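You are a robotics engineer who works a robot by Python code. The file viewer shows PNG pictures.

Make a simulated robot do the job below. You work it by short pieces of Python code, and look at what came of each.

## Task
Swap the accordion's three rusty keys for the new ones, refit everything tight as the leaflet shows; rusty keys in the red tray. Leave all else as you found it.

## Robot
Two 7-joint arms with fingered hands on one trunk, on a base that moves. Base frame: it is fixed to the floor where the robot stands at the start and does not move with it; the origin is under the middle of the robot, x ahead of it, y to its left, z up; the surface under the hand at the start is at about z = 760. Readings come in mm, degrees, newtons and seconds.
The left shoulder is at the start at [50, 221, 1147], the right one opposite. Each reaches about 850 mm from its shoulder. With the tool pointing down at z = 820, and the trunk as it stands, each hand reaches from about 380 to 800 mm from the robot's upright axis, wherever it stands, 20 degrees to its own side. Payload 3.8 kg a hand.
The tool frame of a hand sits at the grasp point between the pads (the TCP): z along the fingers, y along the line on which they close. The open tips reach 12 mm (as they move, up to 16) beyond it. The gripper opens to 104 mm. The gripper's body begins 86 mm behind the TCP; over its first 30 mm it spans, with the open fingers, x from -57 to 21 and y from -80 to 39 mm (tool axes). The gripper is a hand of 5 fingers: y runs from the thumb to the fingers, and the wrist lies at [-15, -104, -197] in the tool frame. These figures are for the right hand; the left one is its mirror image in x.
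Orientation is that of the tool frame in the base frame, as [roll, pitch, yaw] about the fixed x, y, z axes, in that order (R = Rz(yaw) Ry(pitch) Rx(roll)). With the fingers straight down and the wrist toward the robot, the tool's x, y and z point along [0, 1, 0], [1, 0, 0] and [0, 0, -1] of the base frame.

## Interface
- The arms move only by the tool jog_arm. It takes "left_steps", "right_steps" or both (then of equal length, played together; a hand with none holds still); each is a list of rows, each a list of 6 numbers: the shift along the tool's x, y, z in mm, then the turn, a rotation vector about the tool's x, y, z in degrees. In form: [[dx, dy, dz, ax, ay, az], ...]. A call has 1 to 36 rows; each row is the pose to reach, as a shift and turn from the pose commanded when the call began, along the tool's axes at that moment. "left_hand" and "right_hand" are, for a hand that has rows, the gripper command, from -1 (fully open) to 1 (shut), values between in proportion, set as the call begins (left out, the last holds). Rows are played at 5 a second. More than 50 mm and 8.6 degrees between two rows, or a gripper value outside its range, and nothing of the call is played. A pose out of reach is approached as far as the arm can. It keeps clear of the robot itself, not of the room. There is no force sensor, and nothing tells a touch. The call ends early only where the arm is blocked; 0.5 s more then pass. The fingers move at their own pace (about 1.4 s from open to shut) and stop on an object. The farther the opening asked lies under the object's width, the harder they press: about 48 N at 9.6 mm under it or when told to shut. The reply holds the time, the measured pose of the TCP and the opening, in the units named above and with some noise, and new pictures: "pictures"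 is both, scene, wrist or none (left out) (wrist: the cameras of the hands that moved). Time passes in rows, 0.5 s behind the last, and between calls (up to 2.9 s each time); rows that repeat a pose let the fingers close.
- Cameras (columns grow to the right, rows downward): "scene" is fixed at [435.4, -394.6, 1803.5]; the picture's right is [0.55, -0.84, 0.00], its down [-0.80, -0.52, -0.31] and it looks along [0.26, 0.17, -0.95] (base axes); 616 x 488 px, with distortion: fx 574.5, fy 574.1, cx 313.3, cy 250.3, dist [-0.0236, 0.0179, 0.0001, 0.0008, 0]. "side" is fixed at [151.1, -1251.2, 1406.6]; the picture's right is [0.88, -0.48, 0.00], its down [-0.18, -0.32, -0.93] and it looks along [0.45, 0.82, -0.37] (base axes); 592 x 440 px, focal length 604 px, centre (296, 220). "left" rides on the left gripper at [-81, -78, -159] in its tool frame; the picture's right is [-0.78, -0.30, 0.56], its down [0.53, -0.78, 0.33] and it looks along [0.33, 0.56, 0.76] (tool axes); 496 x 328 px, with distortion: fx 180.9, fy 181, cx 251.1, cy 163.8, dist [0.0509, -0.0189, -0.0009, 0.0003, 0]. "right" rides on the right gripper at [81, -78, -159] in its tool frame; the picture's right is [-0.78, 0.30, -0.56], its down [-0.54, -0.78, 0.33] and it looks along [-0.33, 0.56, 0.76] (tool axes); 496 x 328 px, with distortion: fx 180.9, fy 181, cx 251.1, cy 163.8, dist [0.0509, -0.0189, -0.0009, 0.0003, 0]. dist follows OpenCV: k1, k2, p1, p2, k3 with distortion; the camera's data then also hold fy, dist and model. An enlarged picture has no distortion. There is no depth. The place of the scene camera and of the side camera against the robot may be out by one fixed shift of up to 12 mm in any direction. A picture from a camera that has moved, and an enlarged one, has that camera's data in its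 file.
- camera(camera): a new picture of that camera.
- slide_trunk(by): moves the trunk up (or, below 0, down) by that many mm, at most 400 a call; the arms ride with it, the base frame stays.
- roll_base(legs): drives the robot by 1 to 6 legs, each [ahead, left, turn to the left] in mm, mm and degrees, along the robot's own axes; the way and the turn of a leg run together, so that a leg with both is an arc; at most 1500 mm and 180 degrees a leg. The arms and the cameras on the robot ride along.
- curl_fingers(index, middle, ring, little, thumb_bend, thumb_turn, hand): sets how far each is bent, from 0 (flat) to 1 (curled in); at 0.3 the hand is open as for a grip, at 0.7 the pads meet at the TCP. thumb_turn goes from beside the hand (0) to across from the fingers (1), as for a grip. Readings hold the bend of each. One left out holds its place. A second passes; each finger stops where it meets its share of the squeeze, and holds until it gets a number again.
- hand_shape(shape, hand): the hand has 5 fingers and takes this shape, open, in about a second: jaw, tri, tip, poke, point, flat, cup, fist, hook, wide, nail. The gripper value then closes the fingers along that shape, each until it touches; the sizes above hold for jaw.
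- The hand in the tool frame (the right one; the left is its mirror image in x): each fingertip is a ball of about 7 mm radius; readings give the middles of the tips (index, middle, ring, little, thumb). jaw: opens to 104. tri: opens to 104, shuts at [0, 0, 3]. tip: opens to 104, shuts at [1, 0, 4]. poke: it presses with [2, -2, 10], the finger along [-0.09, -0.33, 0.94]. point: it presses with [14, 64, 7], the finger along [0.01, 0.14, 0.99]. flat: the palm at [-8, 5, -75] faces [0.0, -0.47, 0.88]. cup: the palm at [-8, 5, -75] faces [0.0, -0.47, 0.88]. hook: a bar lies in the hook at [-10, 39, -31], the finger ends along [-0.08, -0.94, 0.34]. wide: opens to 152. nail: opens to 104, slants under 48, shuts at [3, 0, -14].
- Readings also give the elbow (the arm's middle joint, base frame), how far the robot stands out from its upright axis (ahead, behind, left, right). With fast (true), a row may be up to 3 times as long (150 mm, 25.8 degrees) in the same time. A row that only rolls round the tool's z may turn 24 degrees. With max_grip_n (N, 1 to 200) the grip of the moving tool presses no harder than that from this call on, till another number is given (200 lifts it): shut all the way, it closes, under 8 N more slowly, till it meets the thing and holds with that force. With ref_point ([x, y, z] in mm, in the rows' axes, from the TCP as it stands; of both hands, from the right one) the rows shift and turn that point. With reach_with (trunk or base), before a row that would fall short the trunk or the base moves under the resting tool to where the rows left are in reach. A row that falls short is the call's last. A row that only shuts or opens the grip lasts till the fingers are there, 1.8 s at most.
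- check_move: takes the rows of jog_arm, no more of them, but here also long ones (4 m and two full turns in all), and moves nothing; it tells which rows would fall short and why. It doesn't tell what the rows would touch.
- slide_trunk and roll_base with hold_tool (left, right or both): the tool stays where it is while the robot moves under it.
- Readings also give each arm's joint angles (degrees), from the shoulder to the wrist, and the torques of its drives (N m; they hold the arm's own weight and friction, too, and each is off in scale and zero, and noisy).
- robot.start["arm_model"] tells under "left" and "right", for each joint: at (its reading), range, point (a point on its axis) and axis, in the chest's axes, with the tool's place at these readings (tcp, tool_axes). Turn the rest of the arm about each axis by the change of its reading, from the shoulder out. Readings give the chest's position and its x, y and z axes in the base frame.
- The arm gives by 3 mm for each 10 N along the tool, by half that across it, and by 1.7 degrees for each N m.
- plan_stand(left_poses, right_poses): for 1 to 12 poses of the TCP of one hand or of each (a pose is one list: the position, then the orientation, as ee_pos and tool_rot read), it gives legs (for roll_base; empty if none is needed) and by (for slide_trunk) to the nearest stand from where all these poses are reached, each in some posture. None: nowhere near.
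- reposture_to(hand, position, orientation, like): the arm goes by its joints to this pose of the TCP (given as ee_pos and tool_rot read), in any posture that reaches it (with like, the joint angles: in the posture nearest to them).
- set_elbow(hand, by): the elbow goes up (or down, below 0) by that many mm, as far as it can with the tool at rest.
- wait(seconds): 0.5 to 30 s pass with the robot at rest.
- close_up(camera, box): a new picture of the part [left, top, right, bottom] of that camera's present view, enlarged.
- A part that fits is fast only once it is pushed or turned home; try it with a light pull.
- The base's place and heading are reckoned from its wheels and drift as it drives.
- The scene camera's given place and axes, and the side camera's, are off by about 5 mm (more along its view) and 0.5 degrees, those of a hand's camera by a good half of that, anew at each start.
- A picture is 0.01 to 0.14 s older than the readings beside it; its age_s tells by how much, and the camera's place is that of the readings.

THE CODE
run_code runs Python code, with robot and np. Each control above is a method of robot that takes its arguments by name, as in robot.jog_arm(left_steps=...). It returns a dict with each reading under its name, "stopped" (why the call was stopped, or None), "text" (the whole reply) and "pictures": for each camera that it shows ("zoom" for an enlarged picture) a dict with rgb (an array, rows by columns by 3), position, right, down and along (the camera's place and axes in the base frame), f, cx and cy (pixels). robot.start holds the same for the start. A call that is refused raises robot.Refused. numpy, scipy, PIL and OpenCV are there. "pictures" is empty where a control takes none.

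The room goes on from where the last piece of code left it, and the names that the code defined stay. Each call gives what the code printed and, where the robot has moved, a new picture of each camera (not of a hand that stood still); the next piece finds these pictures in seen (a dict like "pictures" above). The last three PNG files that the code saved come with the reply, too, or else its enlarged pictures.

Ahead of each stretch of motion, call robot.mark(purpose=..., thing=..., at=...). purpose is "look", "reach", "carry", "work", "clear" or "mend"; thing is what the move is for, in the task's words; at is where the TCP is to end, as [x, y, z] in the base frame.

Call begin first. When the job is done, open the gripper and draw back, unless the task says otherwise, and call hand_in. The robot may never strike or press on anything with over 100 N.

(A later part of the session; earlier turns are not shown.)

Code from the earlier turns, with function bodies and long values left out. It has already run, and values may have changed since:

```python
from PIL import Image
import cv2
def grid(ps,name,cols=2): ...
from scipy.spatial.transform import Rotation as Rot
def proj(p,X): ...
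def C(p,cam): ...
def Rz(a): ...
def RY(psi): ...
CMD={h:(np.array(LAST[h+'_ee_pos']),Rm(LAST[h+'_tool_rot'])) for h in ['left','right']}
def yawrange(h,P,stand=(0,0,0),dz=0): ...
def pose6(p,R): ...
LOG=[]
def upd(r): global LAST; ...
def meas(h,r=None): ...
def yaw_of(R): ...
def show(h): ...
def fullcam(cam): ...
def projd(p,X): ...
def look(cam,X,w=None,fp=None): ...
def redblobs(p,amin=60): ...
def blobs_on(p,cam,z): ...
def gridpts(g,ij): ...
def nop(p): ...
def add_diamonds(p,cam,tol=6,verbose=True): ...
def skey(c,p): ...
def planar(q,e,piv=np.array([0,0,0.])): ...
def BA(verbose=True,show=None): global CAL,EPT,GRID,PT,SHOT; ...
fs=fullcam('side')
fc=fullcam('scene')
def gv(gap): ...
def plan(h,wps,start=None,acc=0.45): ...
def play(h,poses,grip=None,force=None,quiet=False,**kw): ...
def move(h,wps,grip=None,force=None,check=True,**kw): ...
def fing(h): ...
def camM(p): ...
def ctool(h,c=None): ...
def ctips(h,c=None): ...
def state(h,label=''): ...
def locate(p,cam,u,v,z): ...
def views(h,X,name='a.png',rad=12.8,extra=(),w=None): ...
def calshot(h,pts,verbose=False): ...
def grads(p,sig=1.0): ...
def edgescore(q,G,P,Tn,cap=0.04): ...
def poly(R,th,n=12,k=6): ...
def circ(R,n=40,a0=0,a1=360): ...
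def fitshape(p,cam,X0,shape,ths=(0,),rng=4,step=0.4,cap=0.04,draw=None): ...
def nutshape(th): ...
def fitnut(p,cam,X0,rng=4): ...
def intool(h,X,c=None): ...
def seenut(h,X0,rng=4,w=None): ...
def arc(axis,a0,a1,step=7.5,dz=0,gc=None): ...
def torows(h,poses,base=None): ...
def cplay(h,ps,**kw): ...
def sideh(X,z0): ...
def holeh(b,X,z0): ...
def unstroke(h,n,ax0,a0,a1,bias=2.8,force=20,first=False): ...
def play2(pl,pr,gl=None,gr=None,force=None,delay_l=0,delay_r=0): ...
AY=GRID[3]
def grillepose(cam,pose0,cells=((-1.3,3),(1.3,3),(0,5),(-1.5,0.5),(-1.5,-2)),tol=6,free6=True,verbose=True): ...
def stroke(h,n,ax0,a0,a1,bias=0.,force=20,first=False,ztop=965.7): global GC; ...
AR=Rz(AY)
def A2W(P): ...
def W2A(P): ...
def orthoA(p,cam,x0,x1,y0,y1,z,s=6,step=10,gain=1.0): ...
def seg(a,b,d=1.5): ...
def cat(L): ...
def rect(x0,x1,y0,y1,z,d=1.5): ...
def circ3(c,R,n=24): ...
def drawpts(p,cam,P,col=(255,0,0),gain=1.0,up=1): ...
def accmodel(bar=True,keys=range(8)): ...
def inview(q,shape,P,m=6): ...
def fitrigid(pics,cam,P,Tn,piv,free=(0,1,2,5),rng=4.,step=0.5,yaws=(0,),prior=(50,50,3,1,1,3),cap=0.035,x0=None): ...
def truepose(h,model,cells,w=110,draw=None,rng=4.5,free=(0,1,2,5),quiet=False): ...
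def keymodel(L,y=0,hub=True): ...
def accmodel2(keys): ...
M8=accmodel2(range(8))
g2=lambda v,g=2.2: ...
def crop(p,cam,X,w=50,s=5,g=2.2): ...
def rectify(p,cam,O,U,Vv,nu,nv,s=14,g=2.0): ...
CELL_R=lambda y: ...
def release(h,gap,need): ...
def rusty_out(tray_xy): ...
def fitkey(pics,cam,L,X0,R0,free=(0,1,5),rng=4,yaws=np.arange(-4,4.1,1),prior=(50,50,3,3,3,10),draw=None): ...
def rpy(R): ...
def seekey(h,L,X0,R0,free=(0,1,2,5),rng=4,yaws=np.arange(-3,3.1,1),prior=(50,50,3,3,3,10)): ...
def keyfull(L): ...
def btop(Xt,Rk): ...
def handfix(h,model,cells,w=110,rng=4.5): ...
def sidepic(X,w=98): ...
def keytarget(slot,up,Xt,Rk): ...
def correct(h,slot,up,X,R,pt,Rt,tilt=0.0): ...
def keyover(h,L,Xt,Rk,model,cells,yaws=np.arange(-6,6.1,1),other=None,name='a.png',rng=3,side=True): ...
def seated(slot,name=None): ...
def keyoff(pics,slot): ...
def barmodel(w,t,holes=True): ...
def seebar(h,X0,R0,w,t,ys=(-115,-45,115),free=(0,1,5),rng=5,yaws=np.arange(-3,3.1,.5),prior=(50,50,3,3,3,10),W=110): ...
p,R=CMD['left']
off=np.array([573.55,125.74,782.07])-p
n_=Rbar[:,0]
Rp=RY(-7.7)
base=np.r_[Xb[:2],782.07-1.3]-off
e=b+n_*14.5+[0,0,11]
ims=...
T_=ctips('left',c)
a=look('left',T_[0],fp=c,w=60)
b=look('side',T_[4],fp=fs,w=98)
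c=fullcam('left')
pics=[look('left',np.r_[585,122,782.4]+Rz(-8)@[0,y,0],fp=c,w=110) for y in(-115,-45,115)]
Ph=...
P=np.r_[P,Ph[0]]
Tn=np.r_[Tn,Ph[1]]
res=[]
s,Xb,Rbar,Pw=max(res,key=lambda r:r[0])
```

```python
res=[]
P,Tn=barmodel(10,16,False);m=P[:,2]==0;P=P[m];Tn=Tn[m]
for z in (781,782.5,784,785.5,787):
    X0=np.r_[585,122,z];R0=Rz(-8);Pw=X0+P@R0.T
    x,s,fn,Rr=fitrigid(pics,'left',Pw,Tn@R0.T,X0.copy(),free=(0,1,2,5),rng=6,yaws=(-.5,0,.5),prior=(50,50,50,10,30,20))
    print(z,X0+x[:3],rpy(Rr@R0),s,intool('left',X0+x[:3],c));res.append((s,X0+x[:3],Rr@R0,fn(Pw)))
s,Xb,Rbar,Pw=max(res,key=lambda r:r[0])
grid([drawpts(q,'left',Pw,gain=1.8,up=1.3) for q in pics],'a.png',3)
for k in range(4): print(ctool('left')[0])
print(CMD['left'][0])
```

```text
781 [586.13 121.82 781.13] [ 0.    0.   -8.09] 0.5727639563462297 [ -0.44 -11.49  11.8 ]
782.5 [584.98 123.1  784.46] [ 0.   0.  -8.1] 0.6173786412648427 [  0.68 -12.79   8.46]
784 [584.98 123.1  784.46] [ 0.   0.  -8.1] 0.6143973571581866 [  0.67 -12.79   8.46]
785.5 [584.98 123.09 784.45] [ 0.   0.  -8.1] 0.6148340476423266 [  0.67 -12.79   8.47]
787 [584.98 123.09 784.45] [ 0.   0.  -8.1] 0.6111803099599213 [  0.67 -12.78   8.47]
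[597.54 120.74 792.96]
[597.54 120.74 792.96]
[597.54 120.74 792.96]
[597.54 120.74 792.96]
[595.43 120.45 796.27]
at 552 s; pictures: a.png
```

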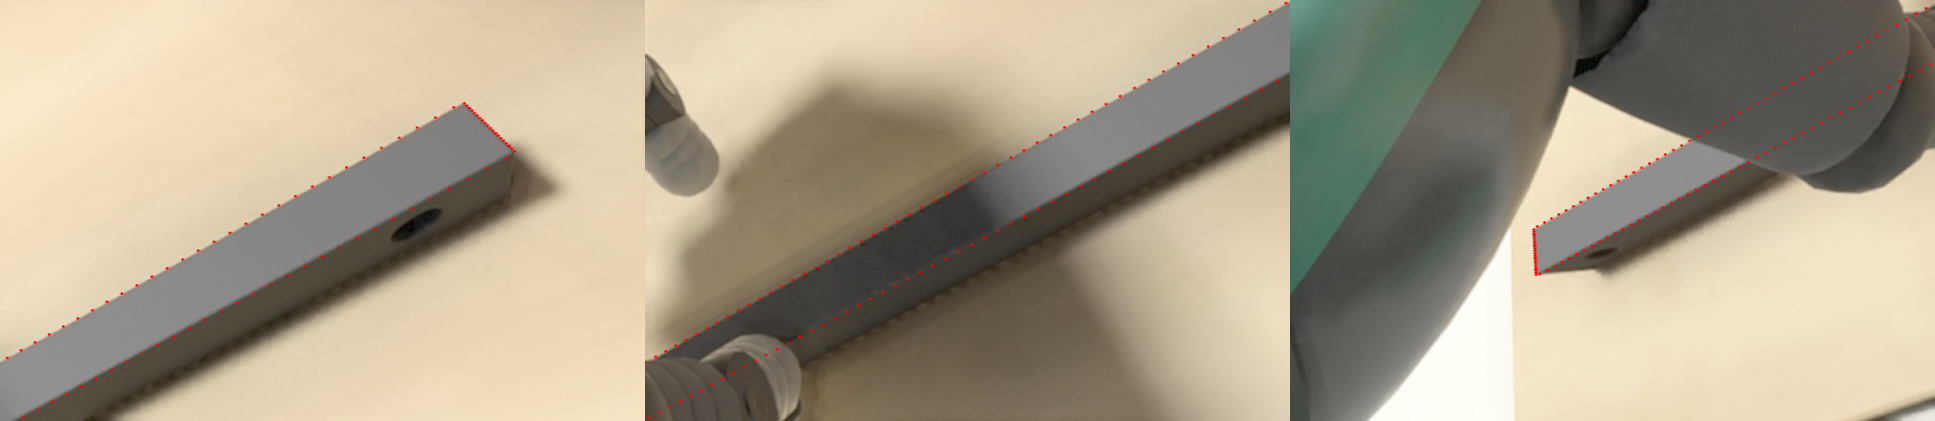

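```python
p,R=CMD['left'];n_=R[:,1];q0=p+R@[0.6,-31.8,0]
robot.mark(purpose='mend',thing='black bar',at=list(q0+[0,0,1.0]))
move('left',[(p-n_*10+[0,0,7],R,8),(q0+n_*2+[0,0,7.5],R,10),(q0+[0,0,4.5],R,3),(q0+[0,0,1.0],R,2)])
c=fullcam('left');pt,Rt=ctool('left',c)
Xb,Rbar,Xtb,Rkb,ims=seebar('left',pt+Rt@[0,19,10],Rz(-8),10,16,free=(0,1,2,5),prior=(50,50,10,3,3,20),yaws=np.arange(-2,2.1,.5),rng=3)
T_=ctips('left',c);a=look('left',T_[0],fp=c,w=60)
ims.append(drawpts(a,'left',np.r_[T_[0]+circ3([0,0,0],7,20)[0],[T_[0]+[0,0,-7]]],gain=1.8,up=1.3))
grid(ims,'a.png',2);fing('left')
```

```text
left pos [566.4 124.6 795.6] yaw -7.90 err [ 2.4  -0.71 -1.67] [ 0.18 -0.13 -0.2 ] gap 29.4 stopped None t 554.3
bar top middle [583.34 122.35 783.78] rpy [ 0.    0.   -8.28] score 0.47 | in tool [ 0.19 17.97  9.84] rel rpy [-0.07  0.21 -0.59] | cam TCP [565.47 124.56 793.55]
left tip tips [[0.0, 22.0, 4.5], [8.2, -4.2, -47.7], [24.9, -7.1, -56.4], [35.6, -8.2, -61.8], [0.4, -22.7, 2.9]] bend [0.58, 0.93, 0.95, 0.96, 0.59, 1.0] elbow [331.2, 421.1, 1101.0] q [80.0, 74.5, -105.9, 135.6, -155.9, 56.6, -104.0] tau [6.84, 1.41, 5.61, 1.78, -0.28, -0.11, -0.09]
at 554 s; pictures: scene, left, side, a.png
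```

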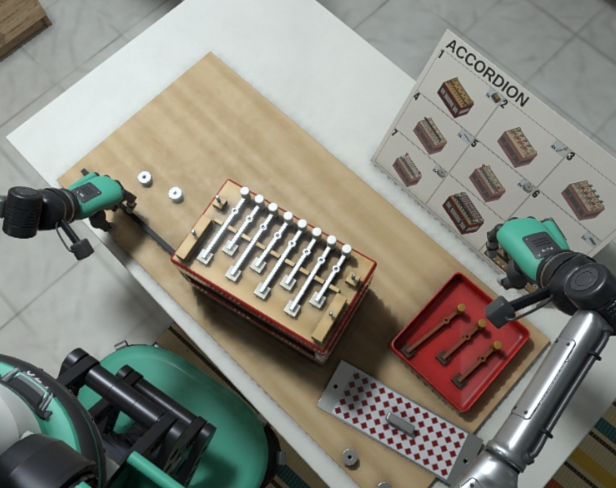

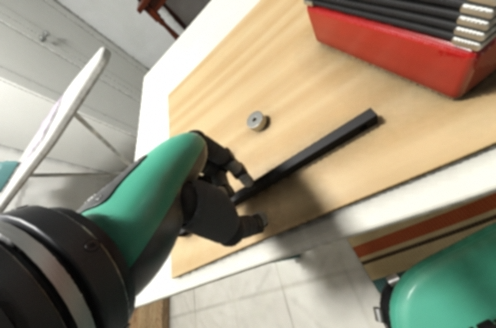

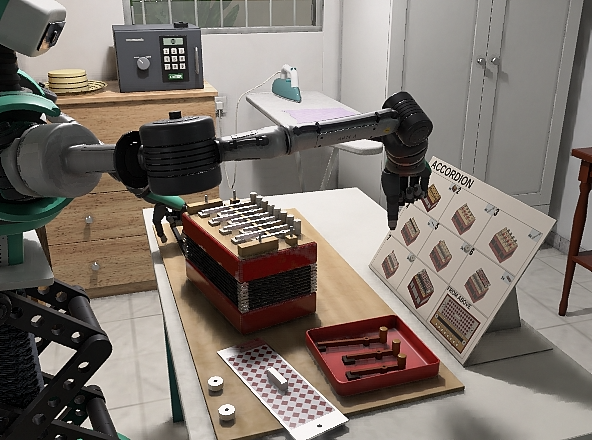

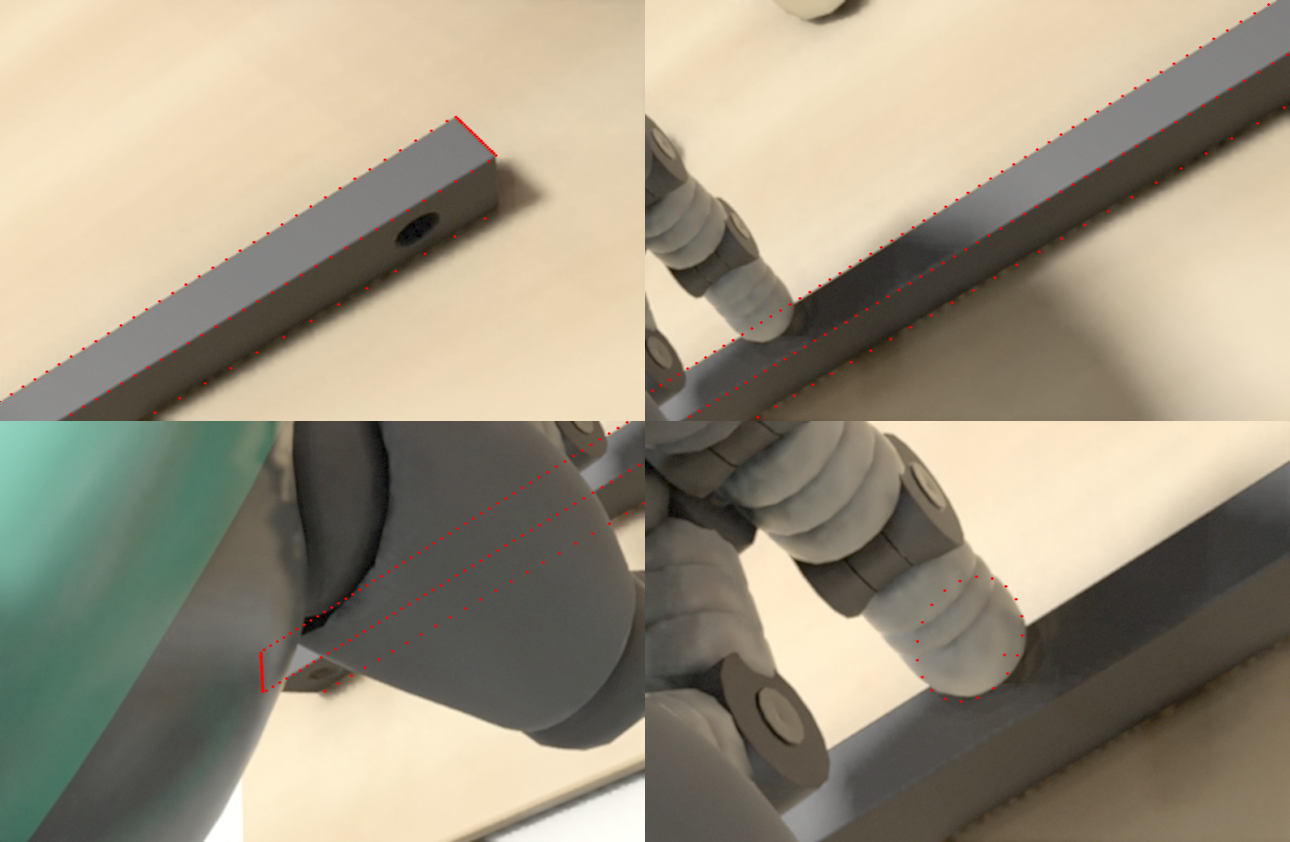

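```python
p,R=CMD['left'];n_=R[:,1]
robot.mark(purpose='mend',thing='black bar',at=list(p+n_*22))
move('left',[(p+n_*1+[0,0,-0.7],R,1.5),(p+n_*12+[0,0,-1.2],R,3),(p+n_*17+[0,0,-1.5],R,3),(p+n_*23+[0,0,0],R,4)])
c=fullcam('left');pt,Rt=ctool('left',c)
Xb,Rbar,Xtb,Rkb,ims=seebar('left',pt+Rt@[0,8,15.5],Rz(-8),16,10,free=(0,1,2,5),prior=(50,50,5,3,3,20),yaws=np.arange(-4,4.1,.5),rng=8)
grid(ims,'a.png',3);fing('left')
```

```text
left pos [588.4 120.4 794.3] yaw -7.90 err [ 1.61 -1.82 -2.97] [ 0.18 -0.13 -0.2 ] gap 29.2 stopped None t 556.4
bar top middle [595.65 119.76 777.68] rpy [ 0.    0.   -8.17] score 0.59 | in tool [-0.14  8.07 15.36] rel rpy [-0.05  0.14 -0.5 ] | cam TCP [587.63 120.96 793.03]
left tip tips [[0.0, 22.0, 4.5], [8.2, -4.2, -47.7], [24.9, -7.1, -56.4], [35.6, -8.2, -61.8], [0.4, -22.7, 2.9]] bend [0.58, 0.93, 0.95, 0.96, 0.59, 1.0] elbow [346.5, 416.6, 1107.7] q [82.3, 71.0, -106.5, 131.1, -153.1, 55.5, -104.8] tau [8.73, 1.82, 6.51, 1.48, -0.42, -0.16, -0.09]
at 556 s; pictures: scene, left, side, a.png
```

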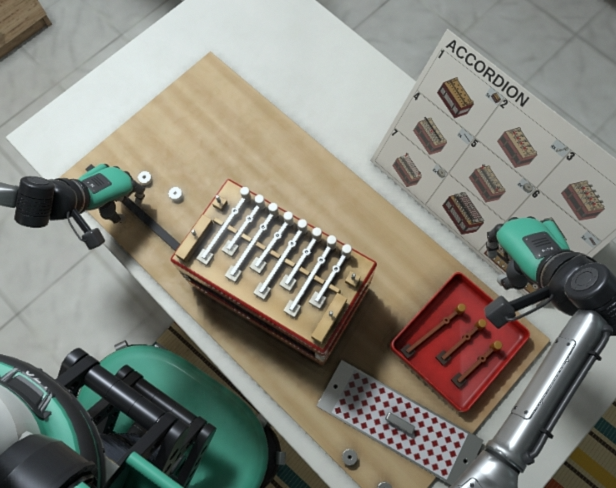

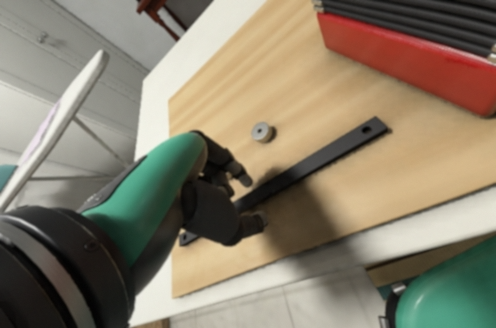

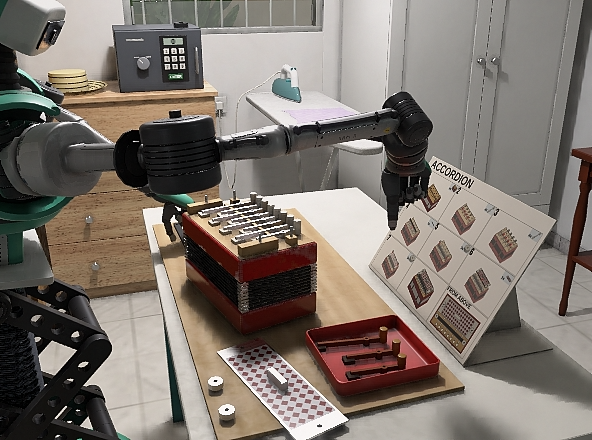

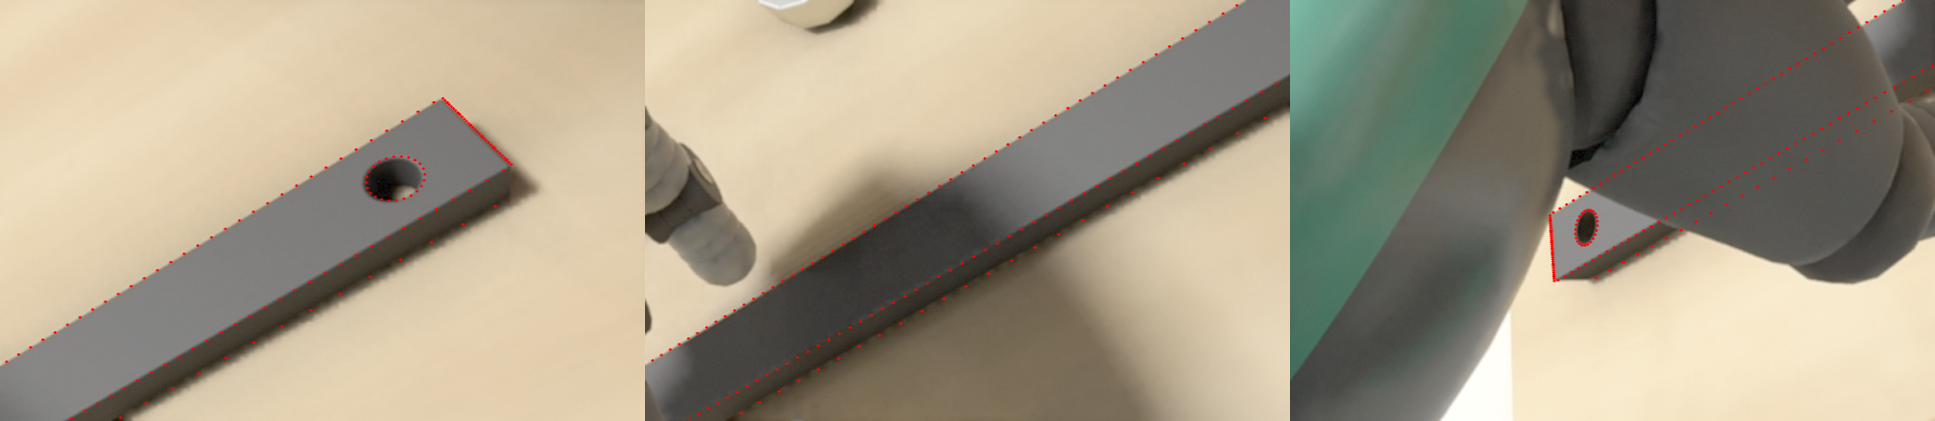

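```python
p,R=CMD['left'];tgt=p+R@(Xtb-np.array([-0.5,-0.6,1.2]));R2=Rz(-0.4)@R
robot.mark(purpose='reach',thing='black bar',at=list(tgt))
move('left',[(np.r_[tgt[:2],p[2]-1],R2,6),(tgt+[0,0,3],R2,5),(tgt,R2,2.5)])
c=fullcam('left');pt,Rt=ctool('left',c)
Xb,Rbar,Xtb,Rkb,ims=seebar('left',pt+Rt@[-.5,-.6,1.2],Rbar,16,10,free=(0,1,2,5),prior=(50,50,5,3,3,20),yaws=np.arange(-1,1.1,.5),rng=3)
T_=ctips('left',c);b=look('side',T_[4],fp=fs,w=98)
ims.append(drawpts(b,'side',np.r_[[T_[4]],[T_[4]+[0,0,-7]]],gain=2))
grid(ims,'a.png',2);fing('left')
```

```text
left pos [597.  119.6 781.3] yaw -8.20 err [ 1.56 -1.82 -1.81] [ 0.17 -0.23 -0.1 ] gap 29.2 stopped None t 557.8
bar top middle [595.48 121.65 777.76] rpy [ 0.    0.   -8.28] score 0.52 | in tool [-0.19 -0.56  2.04] rel rpy [-0.08  0.17 -0.18] | cam TCP [596.05 121.75 779.8 ]
left tip tips [[0.0, 22.0, 4.5], [8.2, -4.2, -47.7], [24.9, -7.1, -56.4], [35.6, -8.2, -61.8], [0.4, -22.7, 2.9]] bend [0.58, 0.93, 0.95, 0.96, 0.59, 1.0] elbow [354.8, 413.0, 1101.9] q [80.9, 69.0, -106.6, 128.0, -154.3, 53.7, -104.5] tau [8.97, 1.9, 5.86, 1.28, -0.31, -0.12, -0.13]
at 558 s; pictures: scene, left, side, a.png
```

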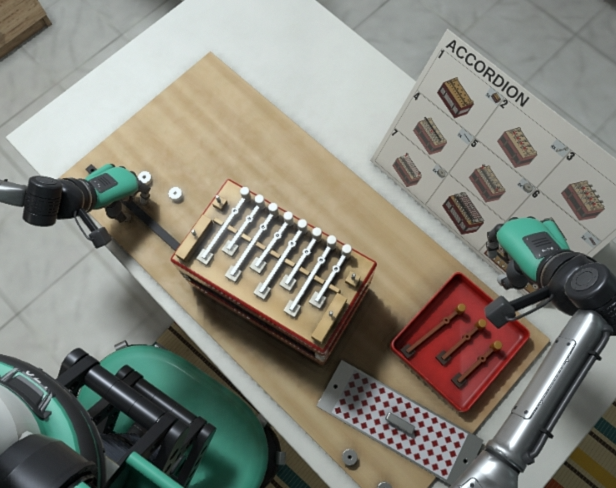

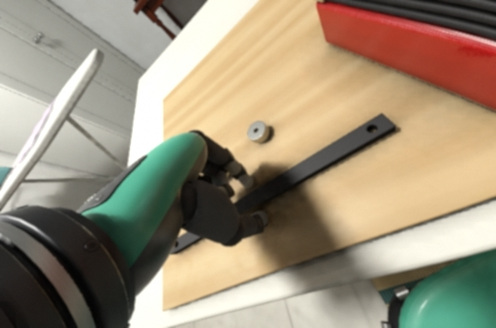

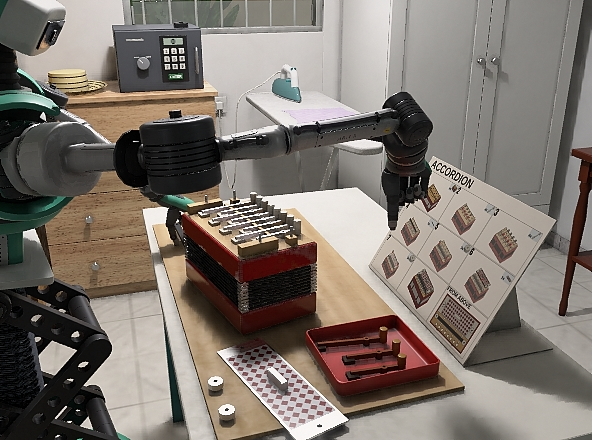

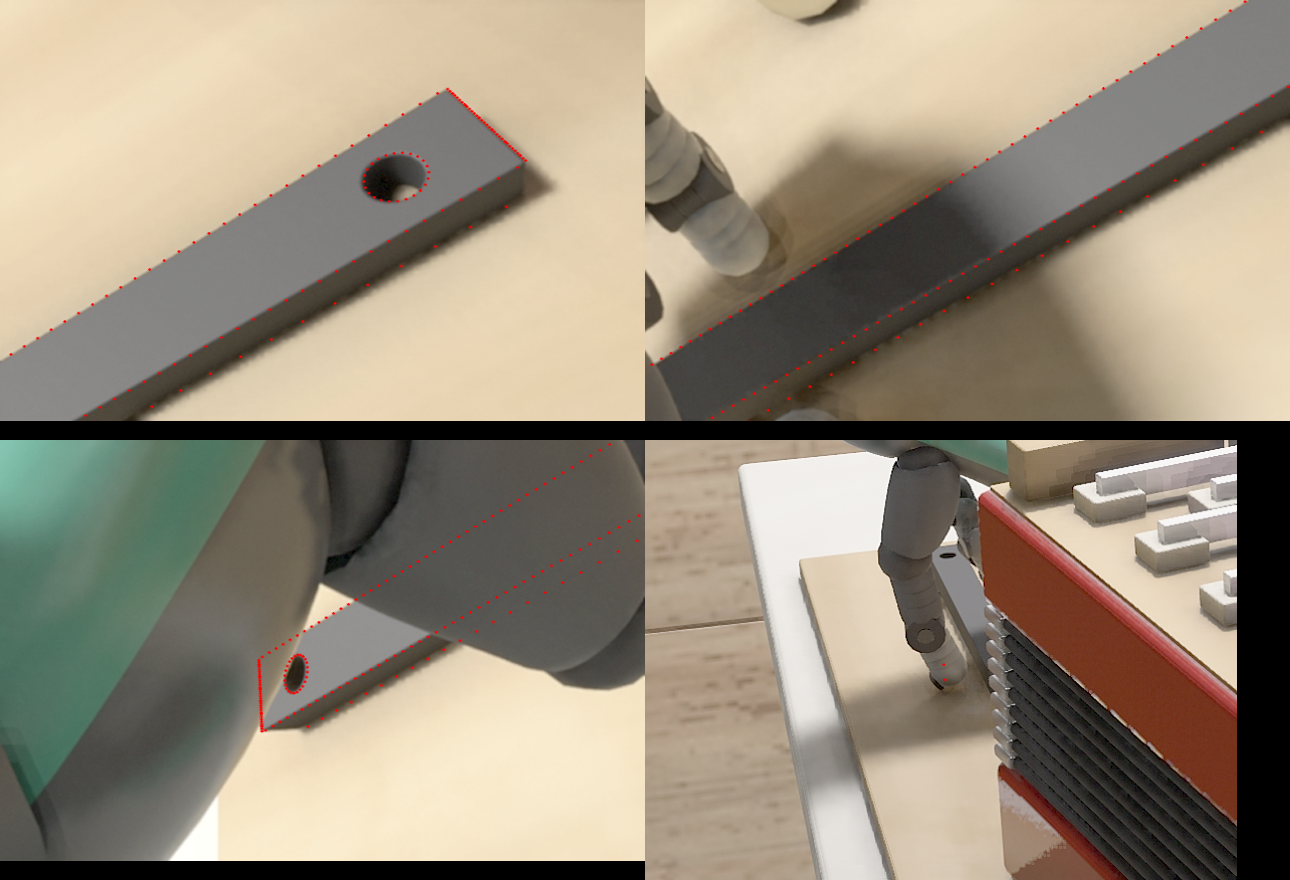

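```python
p,R=CMD['left']
play('left',[CMD['left']],grip=1.0,force=14);fing('left')
robot.mark(purpose='carry',thing='black bar',at=list(p+[0,0,18]))
move('left',[(p+[0,0,6],R,3),(p+[0,0,18],R,6)])
c=fullcam('left');pt,Rt=ctool('left',c)
Xb,Rbar,Xtb,Rkb,ims=seebar('left',pt+Rt@[-.2,-.8,2],Rbar,16,9.5,free=(0,1,2,3,4,5),prior=(50,50,3,5,10,20),yaws=np.arange(-9,9.1,.5),rng=3)
T_=ctips('left',c);b=look('side',T_[4],fp=fs,w=98)
ims.append(drawpts(b,'side',np.r_[[T_[4]],Xb+barmodel(16,9.5)[0]@Rbar.T],gain=2))
grid(ims,'a.png',2);fing('left')
```

```text
left pos [597.  119.9 781.2] yaw -8.20 err [ 1.56 -1.52 -1.91] [ 0.17 -0.23 -0.1 ] gap 12.1 stopped None t 559.3
left tip tips [[-0.9, 11.6, 3.9], [7.7, -3.3, -52.0], [25.4, -7.1, -60.8], [34.5, -7.9, -65.3], [-0.4, -13.3, 2.4]] bend [0.65, 0.96, 0.99, 1.0, 0.65, 1.0] elbow [354.8, 413.0, 1101.9] q [80.9, 69.1, -106.7, 128.0, -154.4, 53.7, -104.4] tau [8.8, 1.36, 6.29, 1.68, -0.31, -0.06, -0.1]
left pos [599.2 121.4 799.5] yaw -8.20 err [ 3.76 -0.02 -1.61] [ 0.17 -0.23 -0.1 ] gap 11.7 stopped None t 560.8
bar top middle [598.26 120.33 795.4 ] rpy [ 0.12  3.22 -8.5 ] score 0.56 | in tool [-0.47  0.15  1.56] rel rpy [ 0.03  3.34 -0.54] | cam TCP [598.17 120.82 796.96]
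left tip tips [[-0.9, 11.6, 3.9], [7.4, -2.4, -59.2], [23.9, -4.0, -65.3], [37.0, -5.9, -70.4], [-0.4, -13.3, 2.4]] bend [0.65, 1.0, 1.0, 1.0, 0.65, 1.0] elbow [350.6, 413.2, 1108.9] q [82.6, 70.4, -105.4, 129.8, -151.3, 55.0, -106.5] tau [9.32, 1.41, 6.84, 1.26, -0.4, -0.22, -0.12]
at 561 s; pictures: scene, left, side, a.png
```

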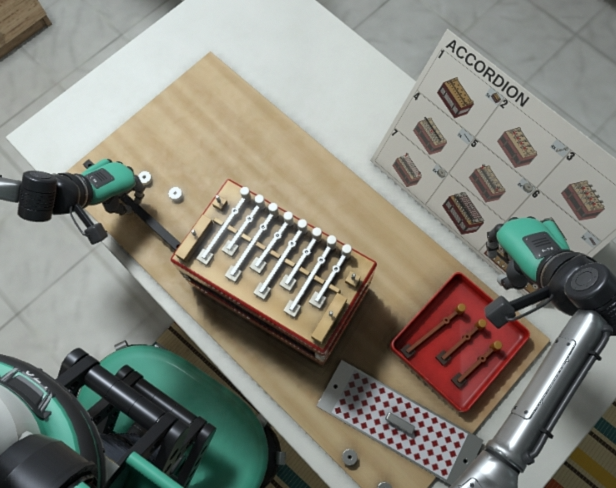

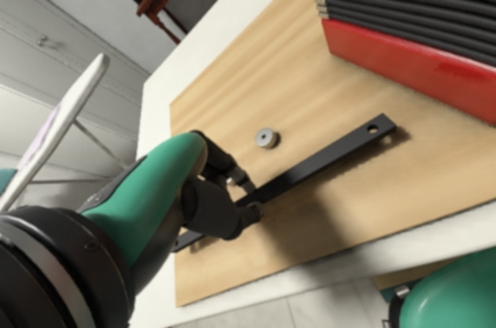

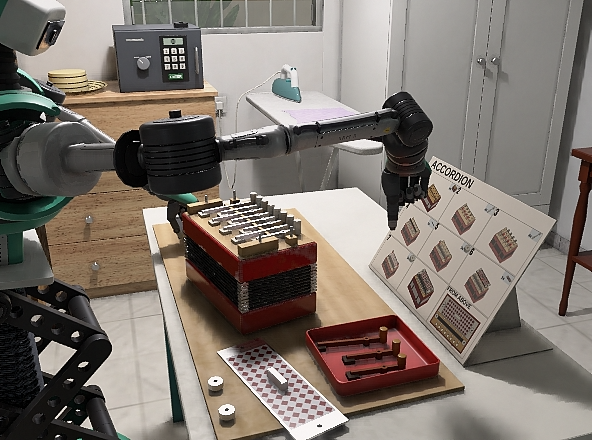

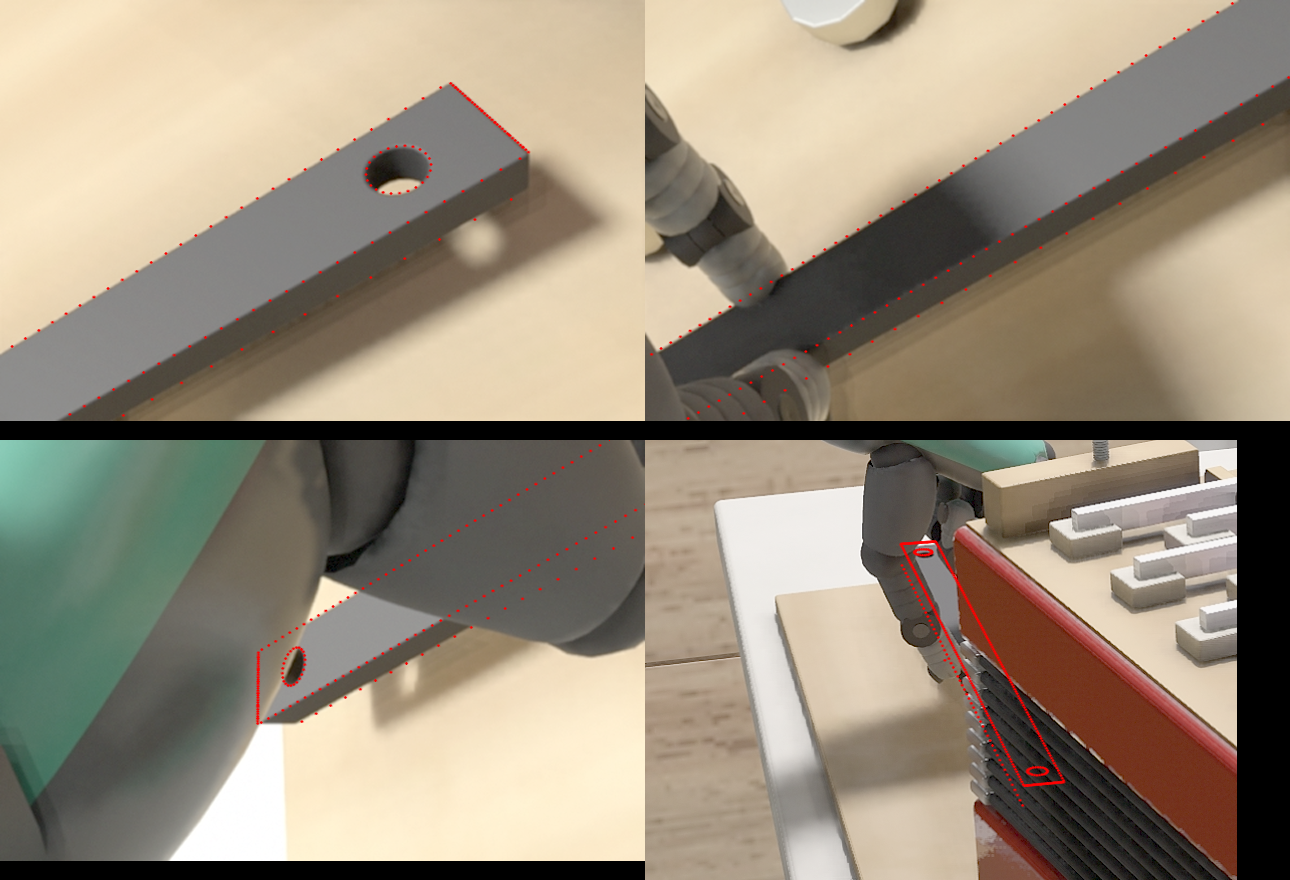

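```python
p,R=CMD['left'];RT=RY(AY+0.5)
pT=A2W([0,0,982.5])-RT@Xtb-np.array([3.5,0.7,-4.2]);print(pT)
robot.mark(purpose='carry',thing='black bar',at=list(pT))
move('left',[(np.array([604,126,870.]),RY(-6),26),(np.array([614,126,955.]),RY(-2),32),(np.array([622,105,1005.]),RY(0),32),(np.array([637,0,1012.]),RY(2),34),(pT+[-2,25,18],RT,34),(pT+[0,0,10],RT,16),(pT,RT,8)])
CELL_BAR=[[-50,-30,941],[-60,-100,941],[-70,50,941],[20,-90,955]]
def barover(Xt,Rk,name='a.png',yaws=np.arange(-3,3.1,.5),rng=3,T=9.5):
    pt,Rt,lf,pics=handfix('left',M8,CELL_BAR)
    X0=pt+Rt@Xt;R0=Rt@Rk
    ps=[lf(X0+R0@[0,y,0]) for y in(-118,-45,120)]
    P,Tn=barmodel(16,T);top=P[:,2]==0
    x,s,fn,Rr=fitrigid(ps,'id',X0+P[top]@R0.T,Tn[top]@R0.T,X0.copy(),free=(0,1,2,3,5),rng=rng,yaws=yaws,prior=(50,50,3,5,10,20))
    X=X0+x[:3];R=Rr@R0
    sc=[look('scene',X+R@[0,y,0],fp=fc,w=102) for y in(-110,)]
    for q in sc: q['cam']='scene'
    ps=ps+[sidepic(X+R@[0,-105,-8]),sidepic(X+R@[0,105,-8])]+sc
    P2,T2=cat([(P,Tn),seg([-8,-137.5,-T],[8,-137.5,-T],.5)])
    x,s,fn,Rr=fitrigid(ps,'id',X+P2@R.T,T2@R.T,X.copy(),free=(0,1,2,3,4,5),prior=(50,50,5,5,10,20),x0=np.zeros(6))
    Pw=fn(X+P2@R.T);X=X+x[:3];R=Rr@R
    print('bar top acc',W2A(X),'rpy rel',rpy(AR.T@R),'score %.2f'%s,'| holes (underside) L',W2A(X+R@[0,125,-T]),'R',W2A(X+R@[0,-125,-T]),'in tool',Rt.T@(X-pt))
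    Pm_=A2W(np.concatenate([circ3([0,y,z],r,12)[0] for y in(125,-125) for z,r in[(962.6,2),(942,3)]]));ims=[]
    for p in ps:
        im=drawpts(p,p['cam'],Pw,gain=1.6,up=1.2)
        for u in (proj(C(p,p['cam']),np.r_[Pm_,A2W(M8[0])])+.5)*1.2-.5:
            if np.abs(u).max()<3000: cv2.circle(im,(int(u[0]*16),int(u[1]*16)),10,(0,160,255),-1,cv2.LINE_AA,4)
        ims.append(im)
    grid(ims,name,3)
    return X,R,Rt.T@(X-pt),Rt.T@R,pt,Rt
Xb,Rbar,Xtb,Rkb,pt,Rt=barover(Xtb,Rkb,yaws=np.arange(-8,8.1,.5));fing('left')
```

```text
[ 657.33 -194.99  988.26]
left pos [ 660.8 -195.4  986.9] yaw 2.50 err [ 3.47 -0.41 -1.36] [ 0.01 -0.3  -0.28] gap 12.0 stopped None t 565.3
left TCP acc [ -0.18   0.36 983.34] yaw 0.29 score 0.58 true-cmd [ 3.48  0.59 -4.92]
bar top acc [  3.97  -0.93 981.11] rpy rel [-0.58  0.68  0.39] score 0.15 | holes (underside) L [  2.99 123.97 970.34] R [   4.72 -126.01  972.88] in tool [-1.31  4.13  2.26]
left tip tips [[-3.2, 10.9, 3.6], [7.4, -2.4, -59.2], [23.9, -4.0, -65.3], [37.0, -5.9, -70.4], [2.6, -13.5, 1.8]] bend [0.67, 1.0, 1.0, 1.0, 0.65, 1.0] elbow [525.3, 140.5, 1183.4] q [104.9, 4.4, -92.0, 92.1, -119.9, 88.7, -88.9] tau [14.26, 1.15, 8.06, -1.36, -0.64, 0.05, -0.06]
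at 565 s; pictures: scene, left, side
```

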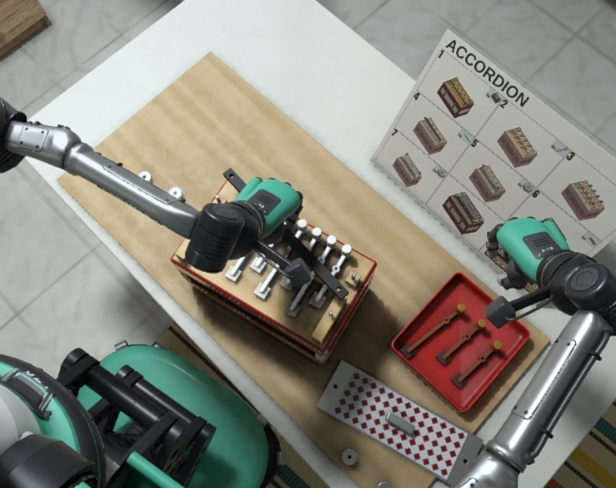

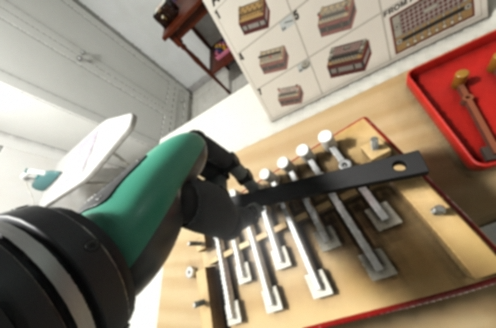

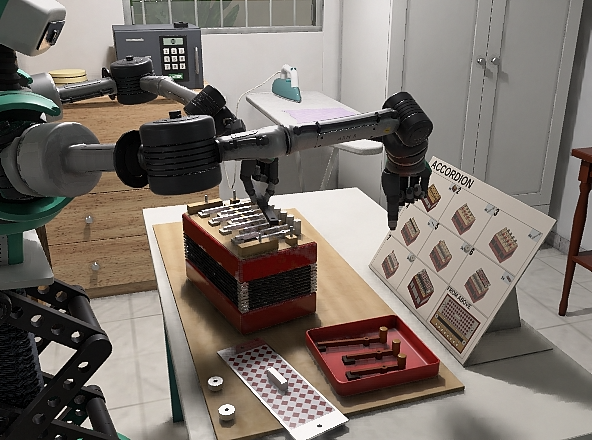

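```python
Xb,Rbar,Xtb,Rkb,pt,Rt=barover(np.array([-0.5,-0.5,1.6]),Rt.T@Rz(-14)@AR,yaws=np.arange(-6,6.1,.5),name='b.png')
for r in LOG[-4:]: print(r['clock'],r['left_fingertips'][0],r['left_fingertips'][4],r['left_finger_gap'])
```

```text
left TCP acc [ -0.06   0.41 983.29] yaw 0.34 score 0.58 true-cmd [ 3.6   0.65 -4.97]
bar top acc [ -0.34  -0.3  982.44] rpy rel [ -0.74   2.57 -16.93] score 0.39 | holes (underside) L [ 35.55 119.3  971.35] R [ -37.12 -119.89  974.56] in tool [-0.71 -0.3   0.84]
557.8 [0.0, 22.0, 4.5] [0.4, -22.7, 2.9] 29.2
559.3 [-0.9, 11.6, 3.9] [-0.4, -13.3, 2.4] 12.1
560.8 [-0.9, 11.6, 3.9] [-0.4, -13.3, 2.4] 11.7
565.3 [-3.2, 10.9, 3.6] [2.6, -13.5, 1.8] 12.0
at 565 s; pictures: none, as the robot has not moved
```

View b.png

```text
The path b.png is not an absolute path, it should start with `/`. Maybe you meant /b.png?
```

View /workdir/runs/start0/b.png

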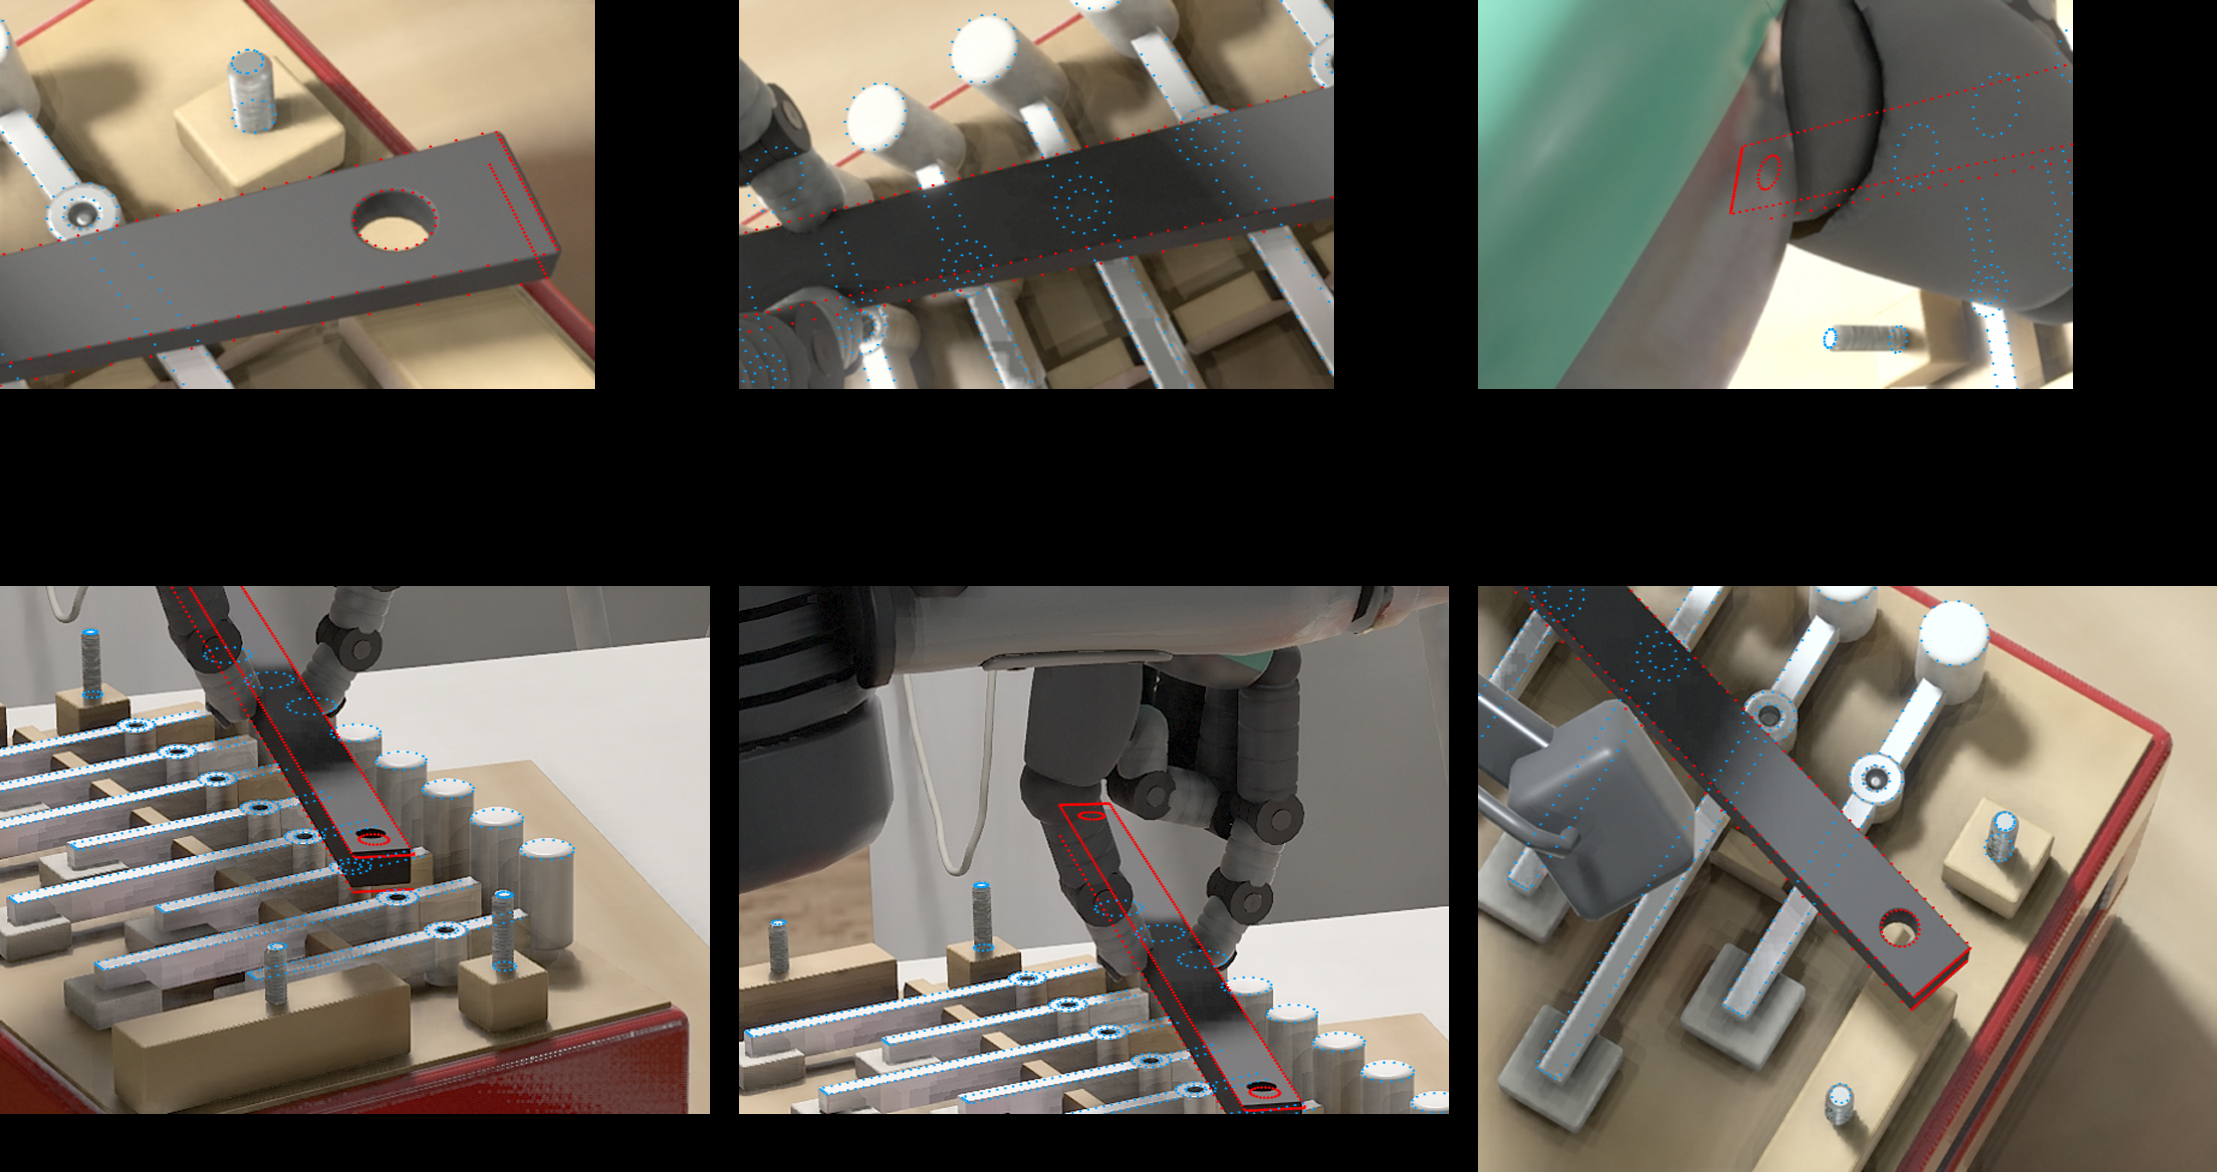

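```python
def barfix(X,R,pt,Rt,ztop,yaw=0.,dxy=(0,0),roll=0.):
    a=rpy(AR.T@R);dR=Rz(yaw-a[2])
    if roll: dR=Rot.from_rotvec(AR[:,0]*np.radians(roll)).as_matrix()@dR
    want=A2W([dxy[0],dxy[1],ztop]);p_new=want-dR@(X-pt);pc,Rc=CMD['left']
    return pc+(p_new-pt),dR@Rc
p2,R2=barfix(Xb,Rbar,pt,Rt,980.5,roll=0.6)
robot.mark(purpose='carry',thing='black bar',at=list(p2))
move('left',[(p2,R2,5,3.5)])
Xb,Rbar,Xtb,Rkb,pt,Rt=barover(Xtb,Rkb,yaws=np.arange(-8,8.1,.5),name='b.png');fing('left')
Image.open('b.png').resize((1600,845)).save('a.png')
```

```text
left pos [ 659.6 -195.   984.1] yaw 19.60 err [ 2.16 -0.36 -2.22] [-0.09 -0.27 -0.11] gap 12.2 stopped None t 566.8
left TCP acc [ -0.55   1.2  980.64] yaw 17.51 score 0.58 true-cmd [ 2.97  1.06 -5.68]
bar top acc [  2.68   3.32 978.67] rpy rel [ 0.33  2.86 -7.23] score 0.15 | holes (underside) L [ 17.99 127.44 969.9 ] R [ -13.56 -120.56  968.46] in tool [1.05 3.7  2.01]
left tip tips [[-3.2, 10.9, 3.6], [7.4, -2.4, -59.2], [23.9, -4.0, -65.3], [37.0, -5.9, -70.4], [-1.6, -13.0, 3.5]] bend [0.67, 1.0, 1.0, 1.0, 0.65, 1.0] elbow [522.8, 109.0, 1183.2] q [105.0, -2.1, -92.6, 85.0, -118.1, 98.5, -75.7] tau [14.03, 0.48, 7.33, -1.93, -0.63, 0.36, -0.04]
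at 567 s; pictures: scene, left, side, a.png
```

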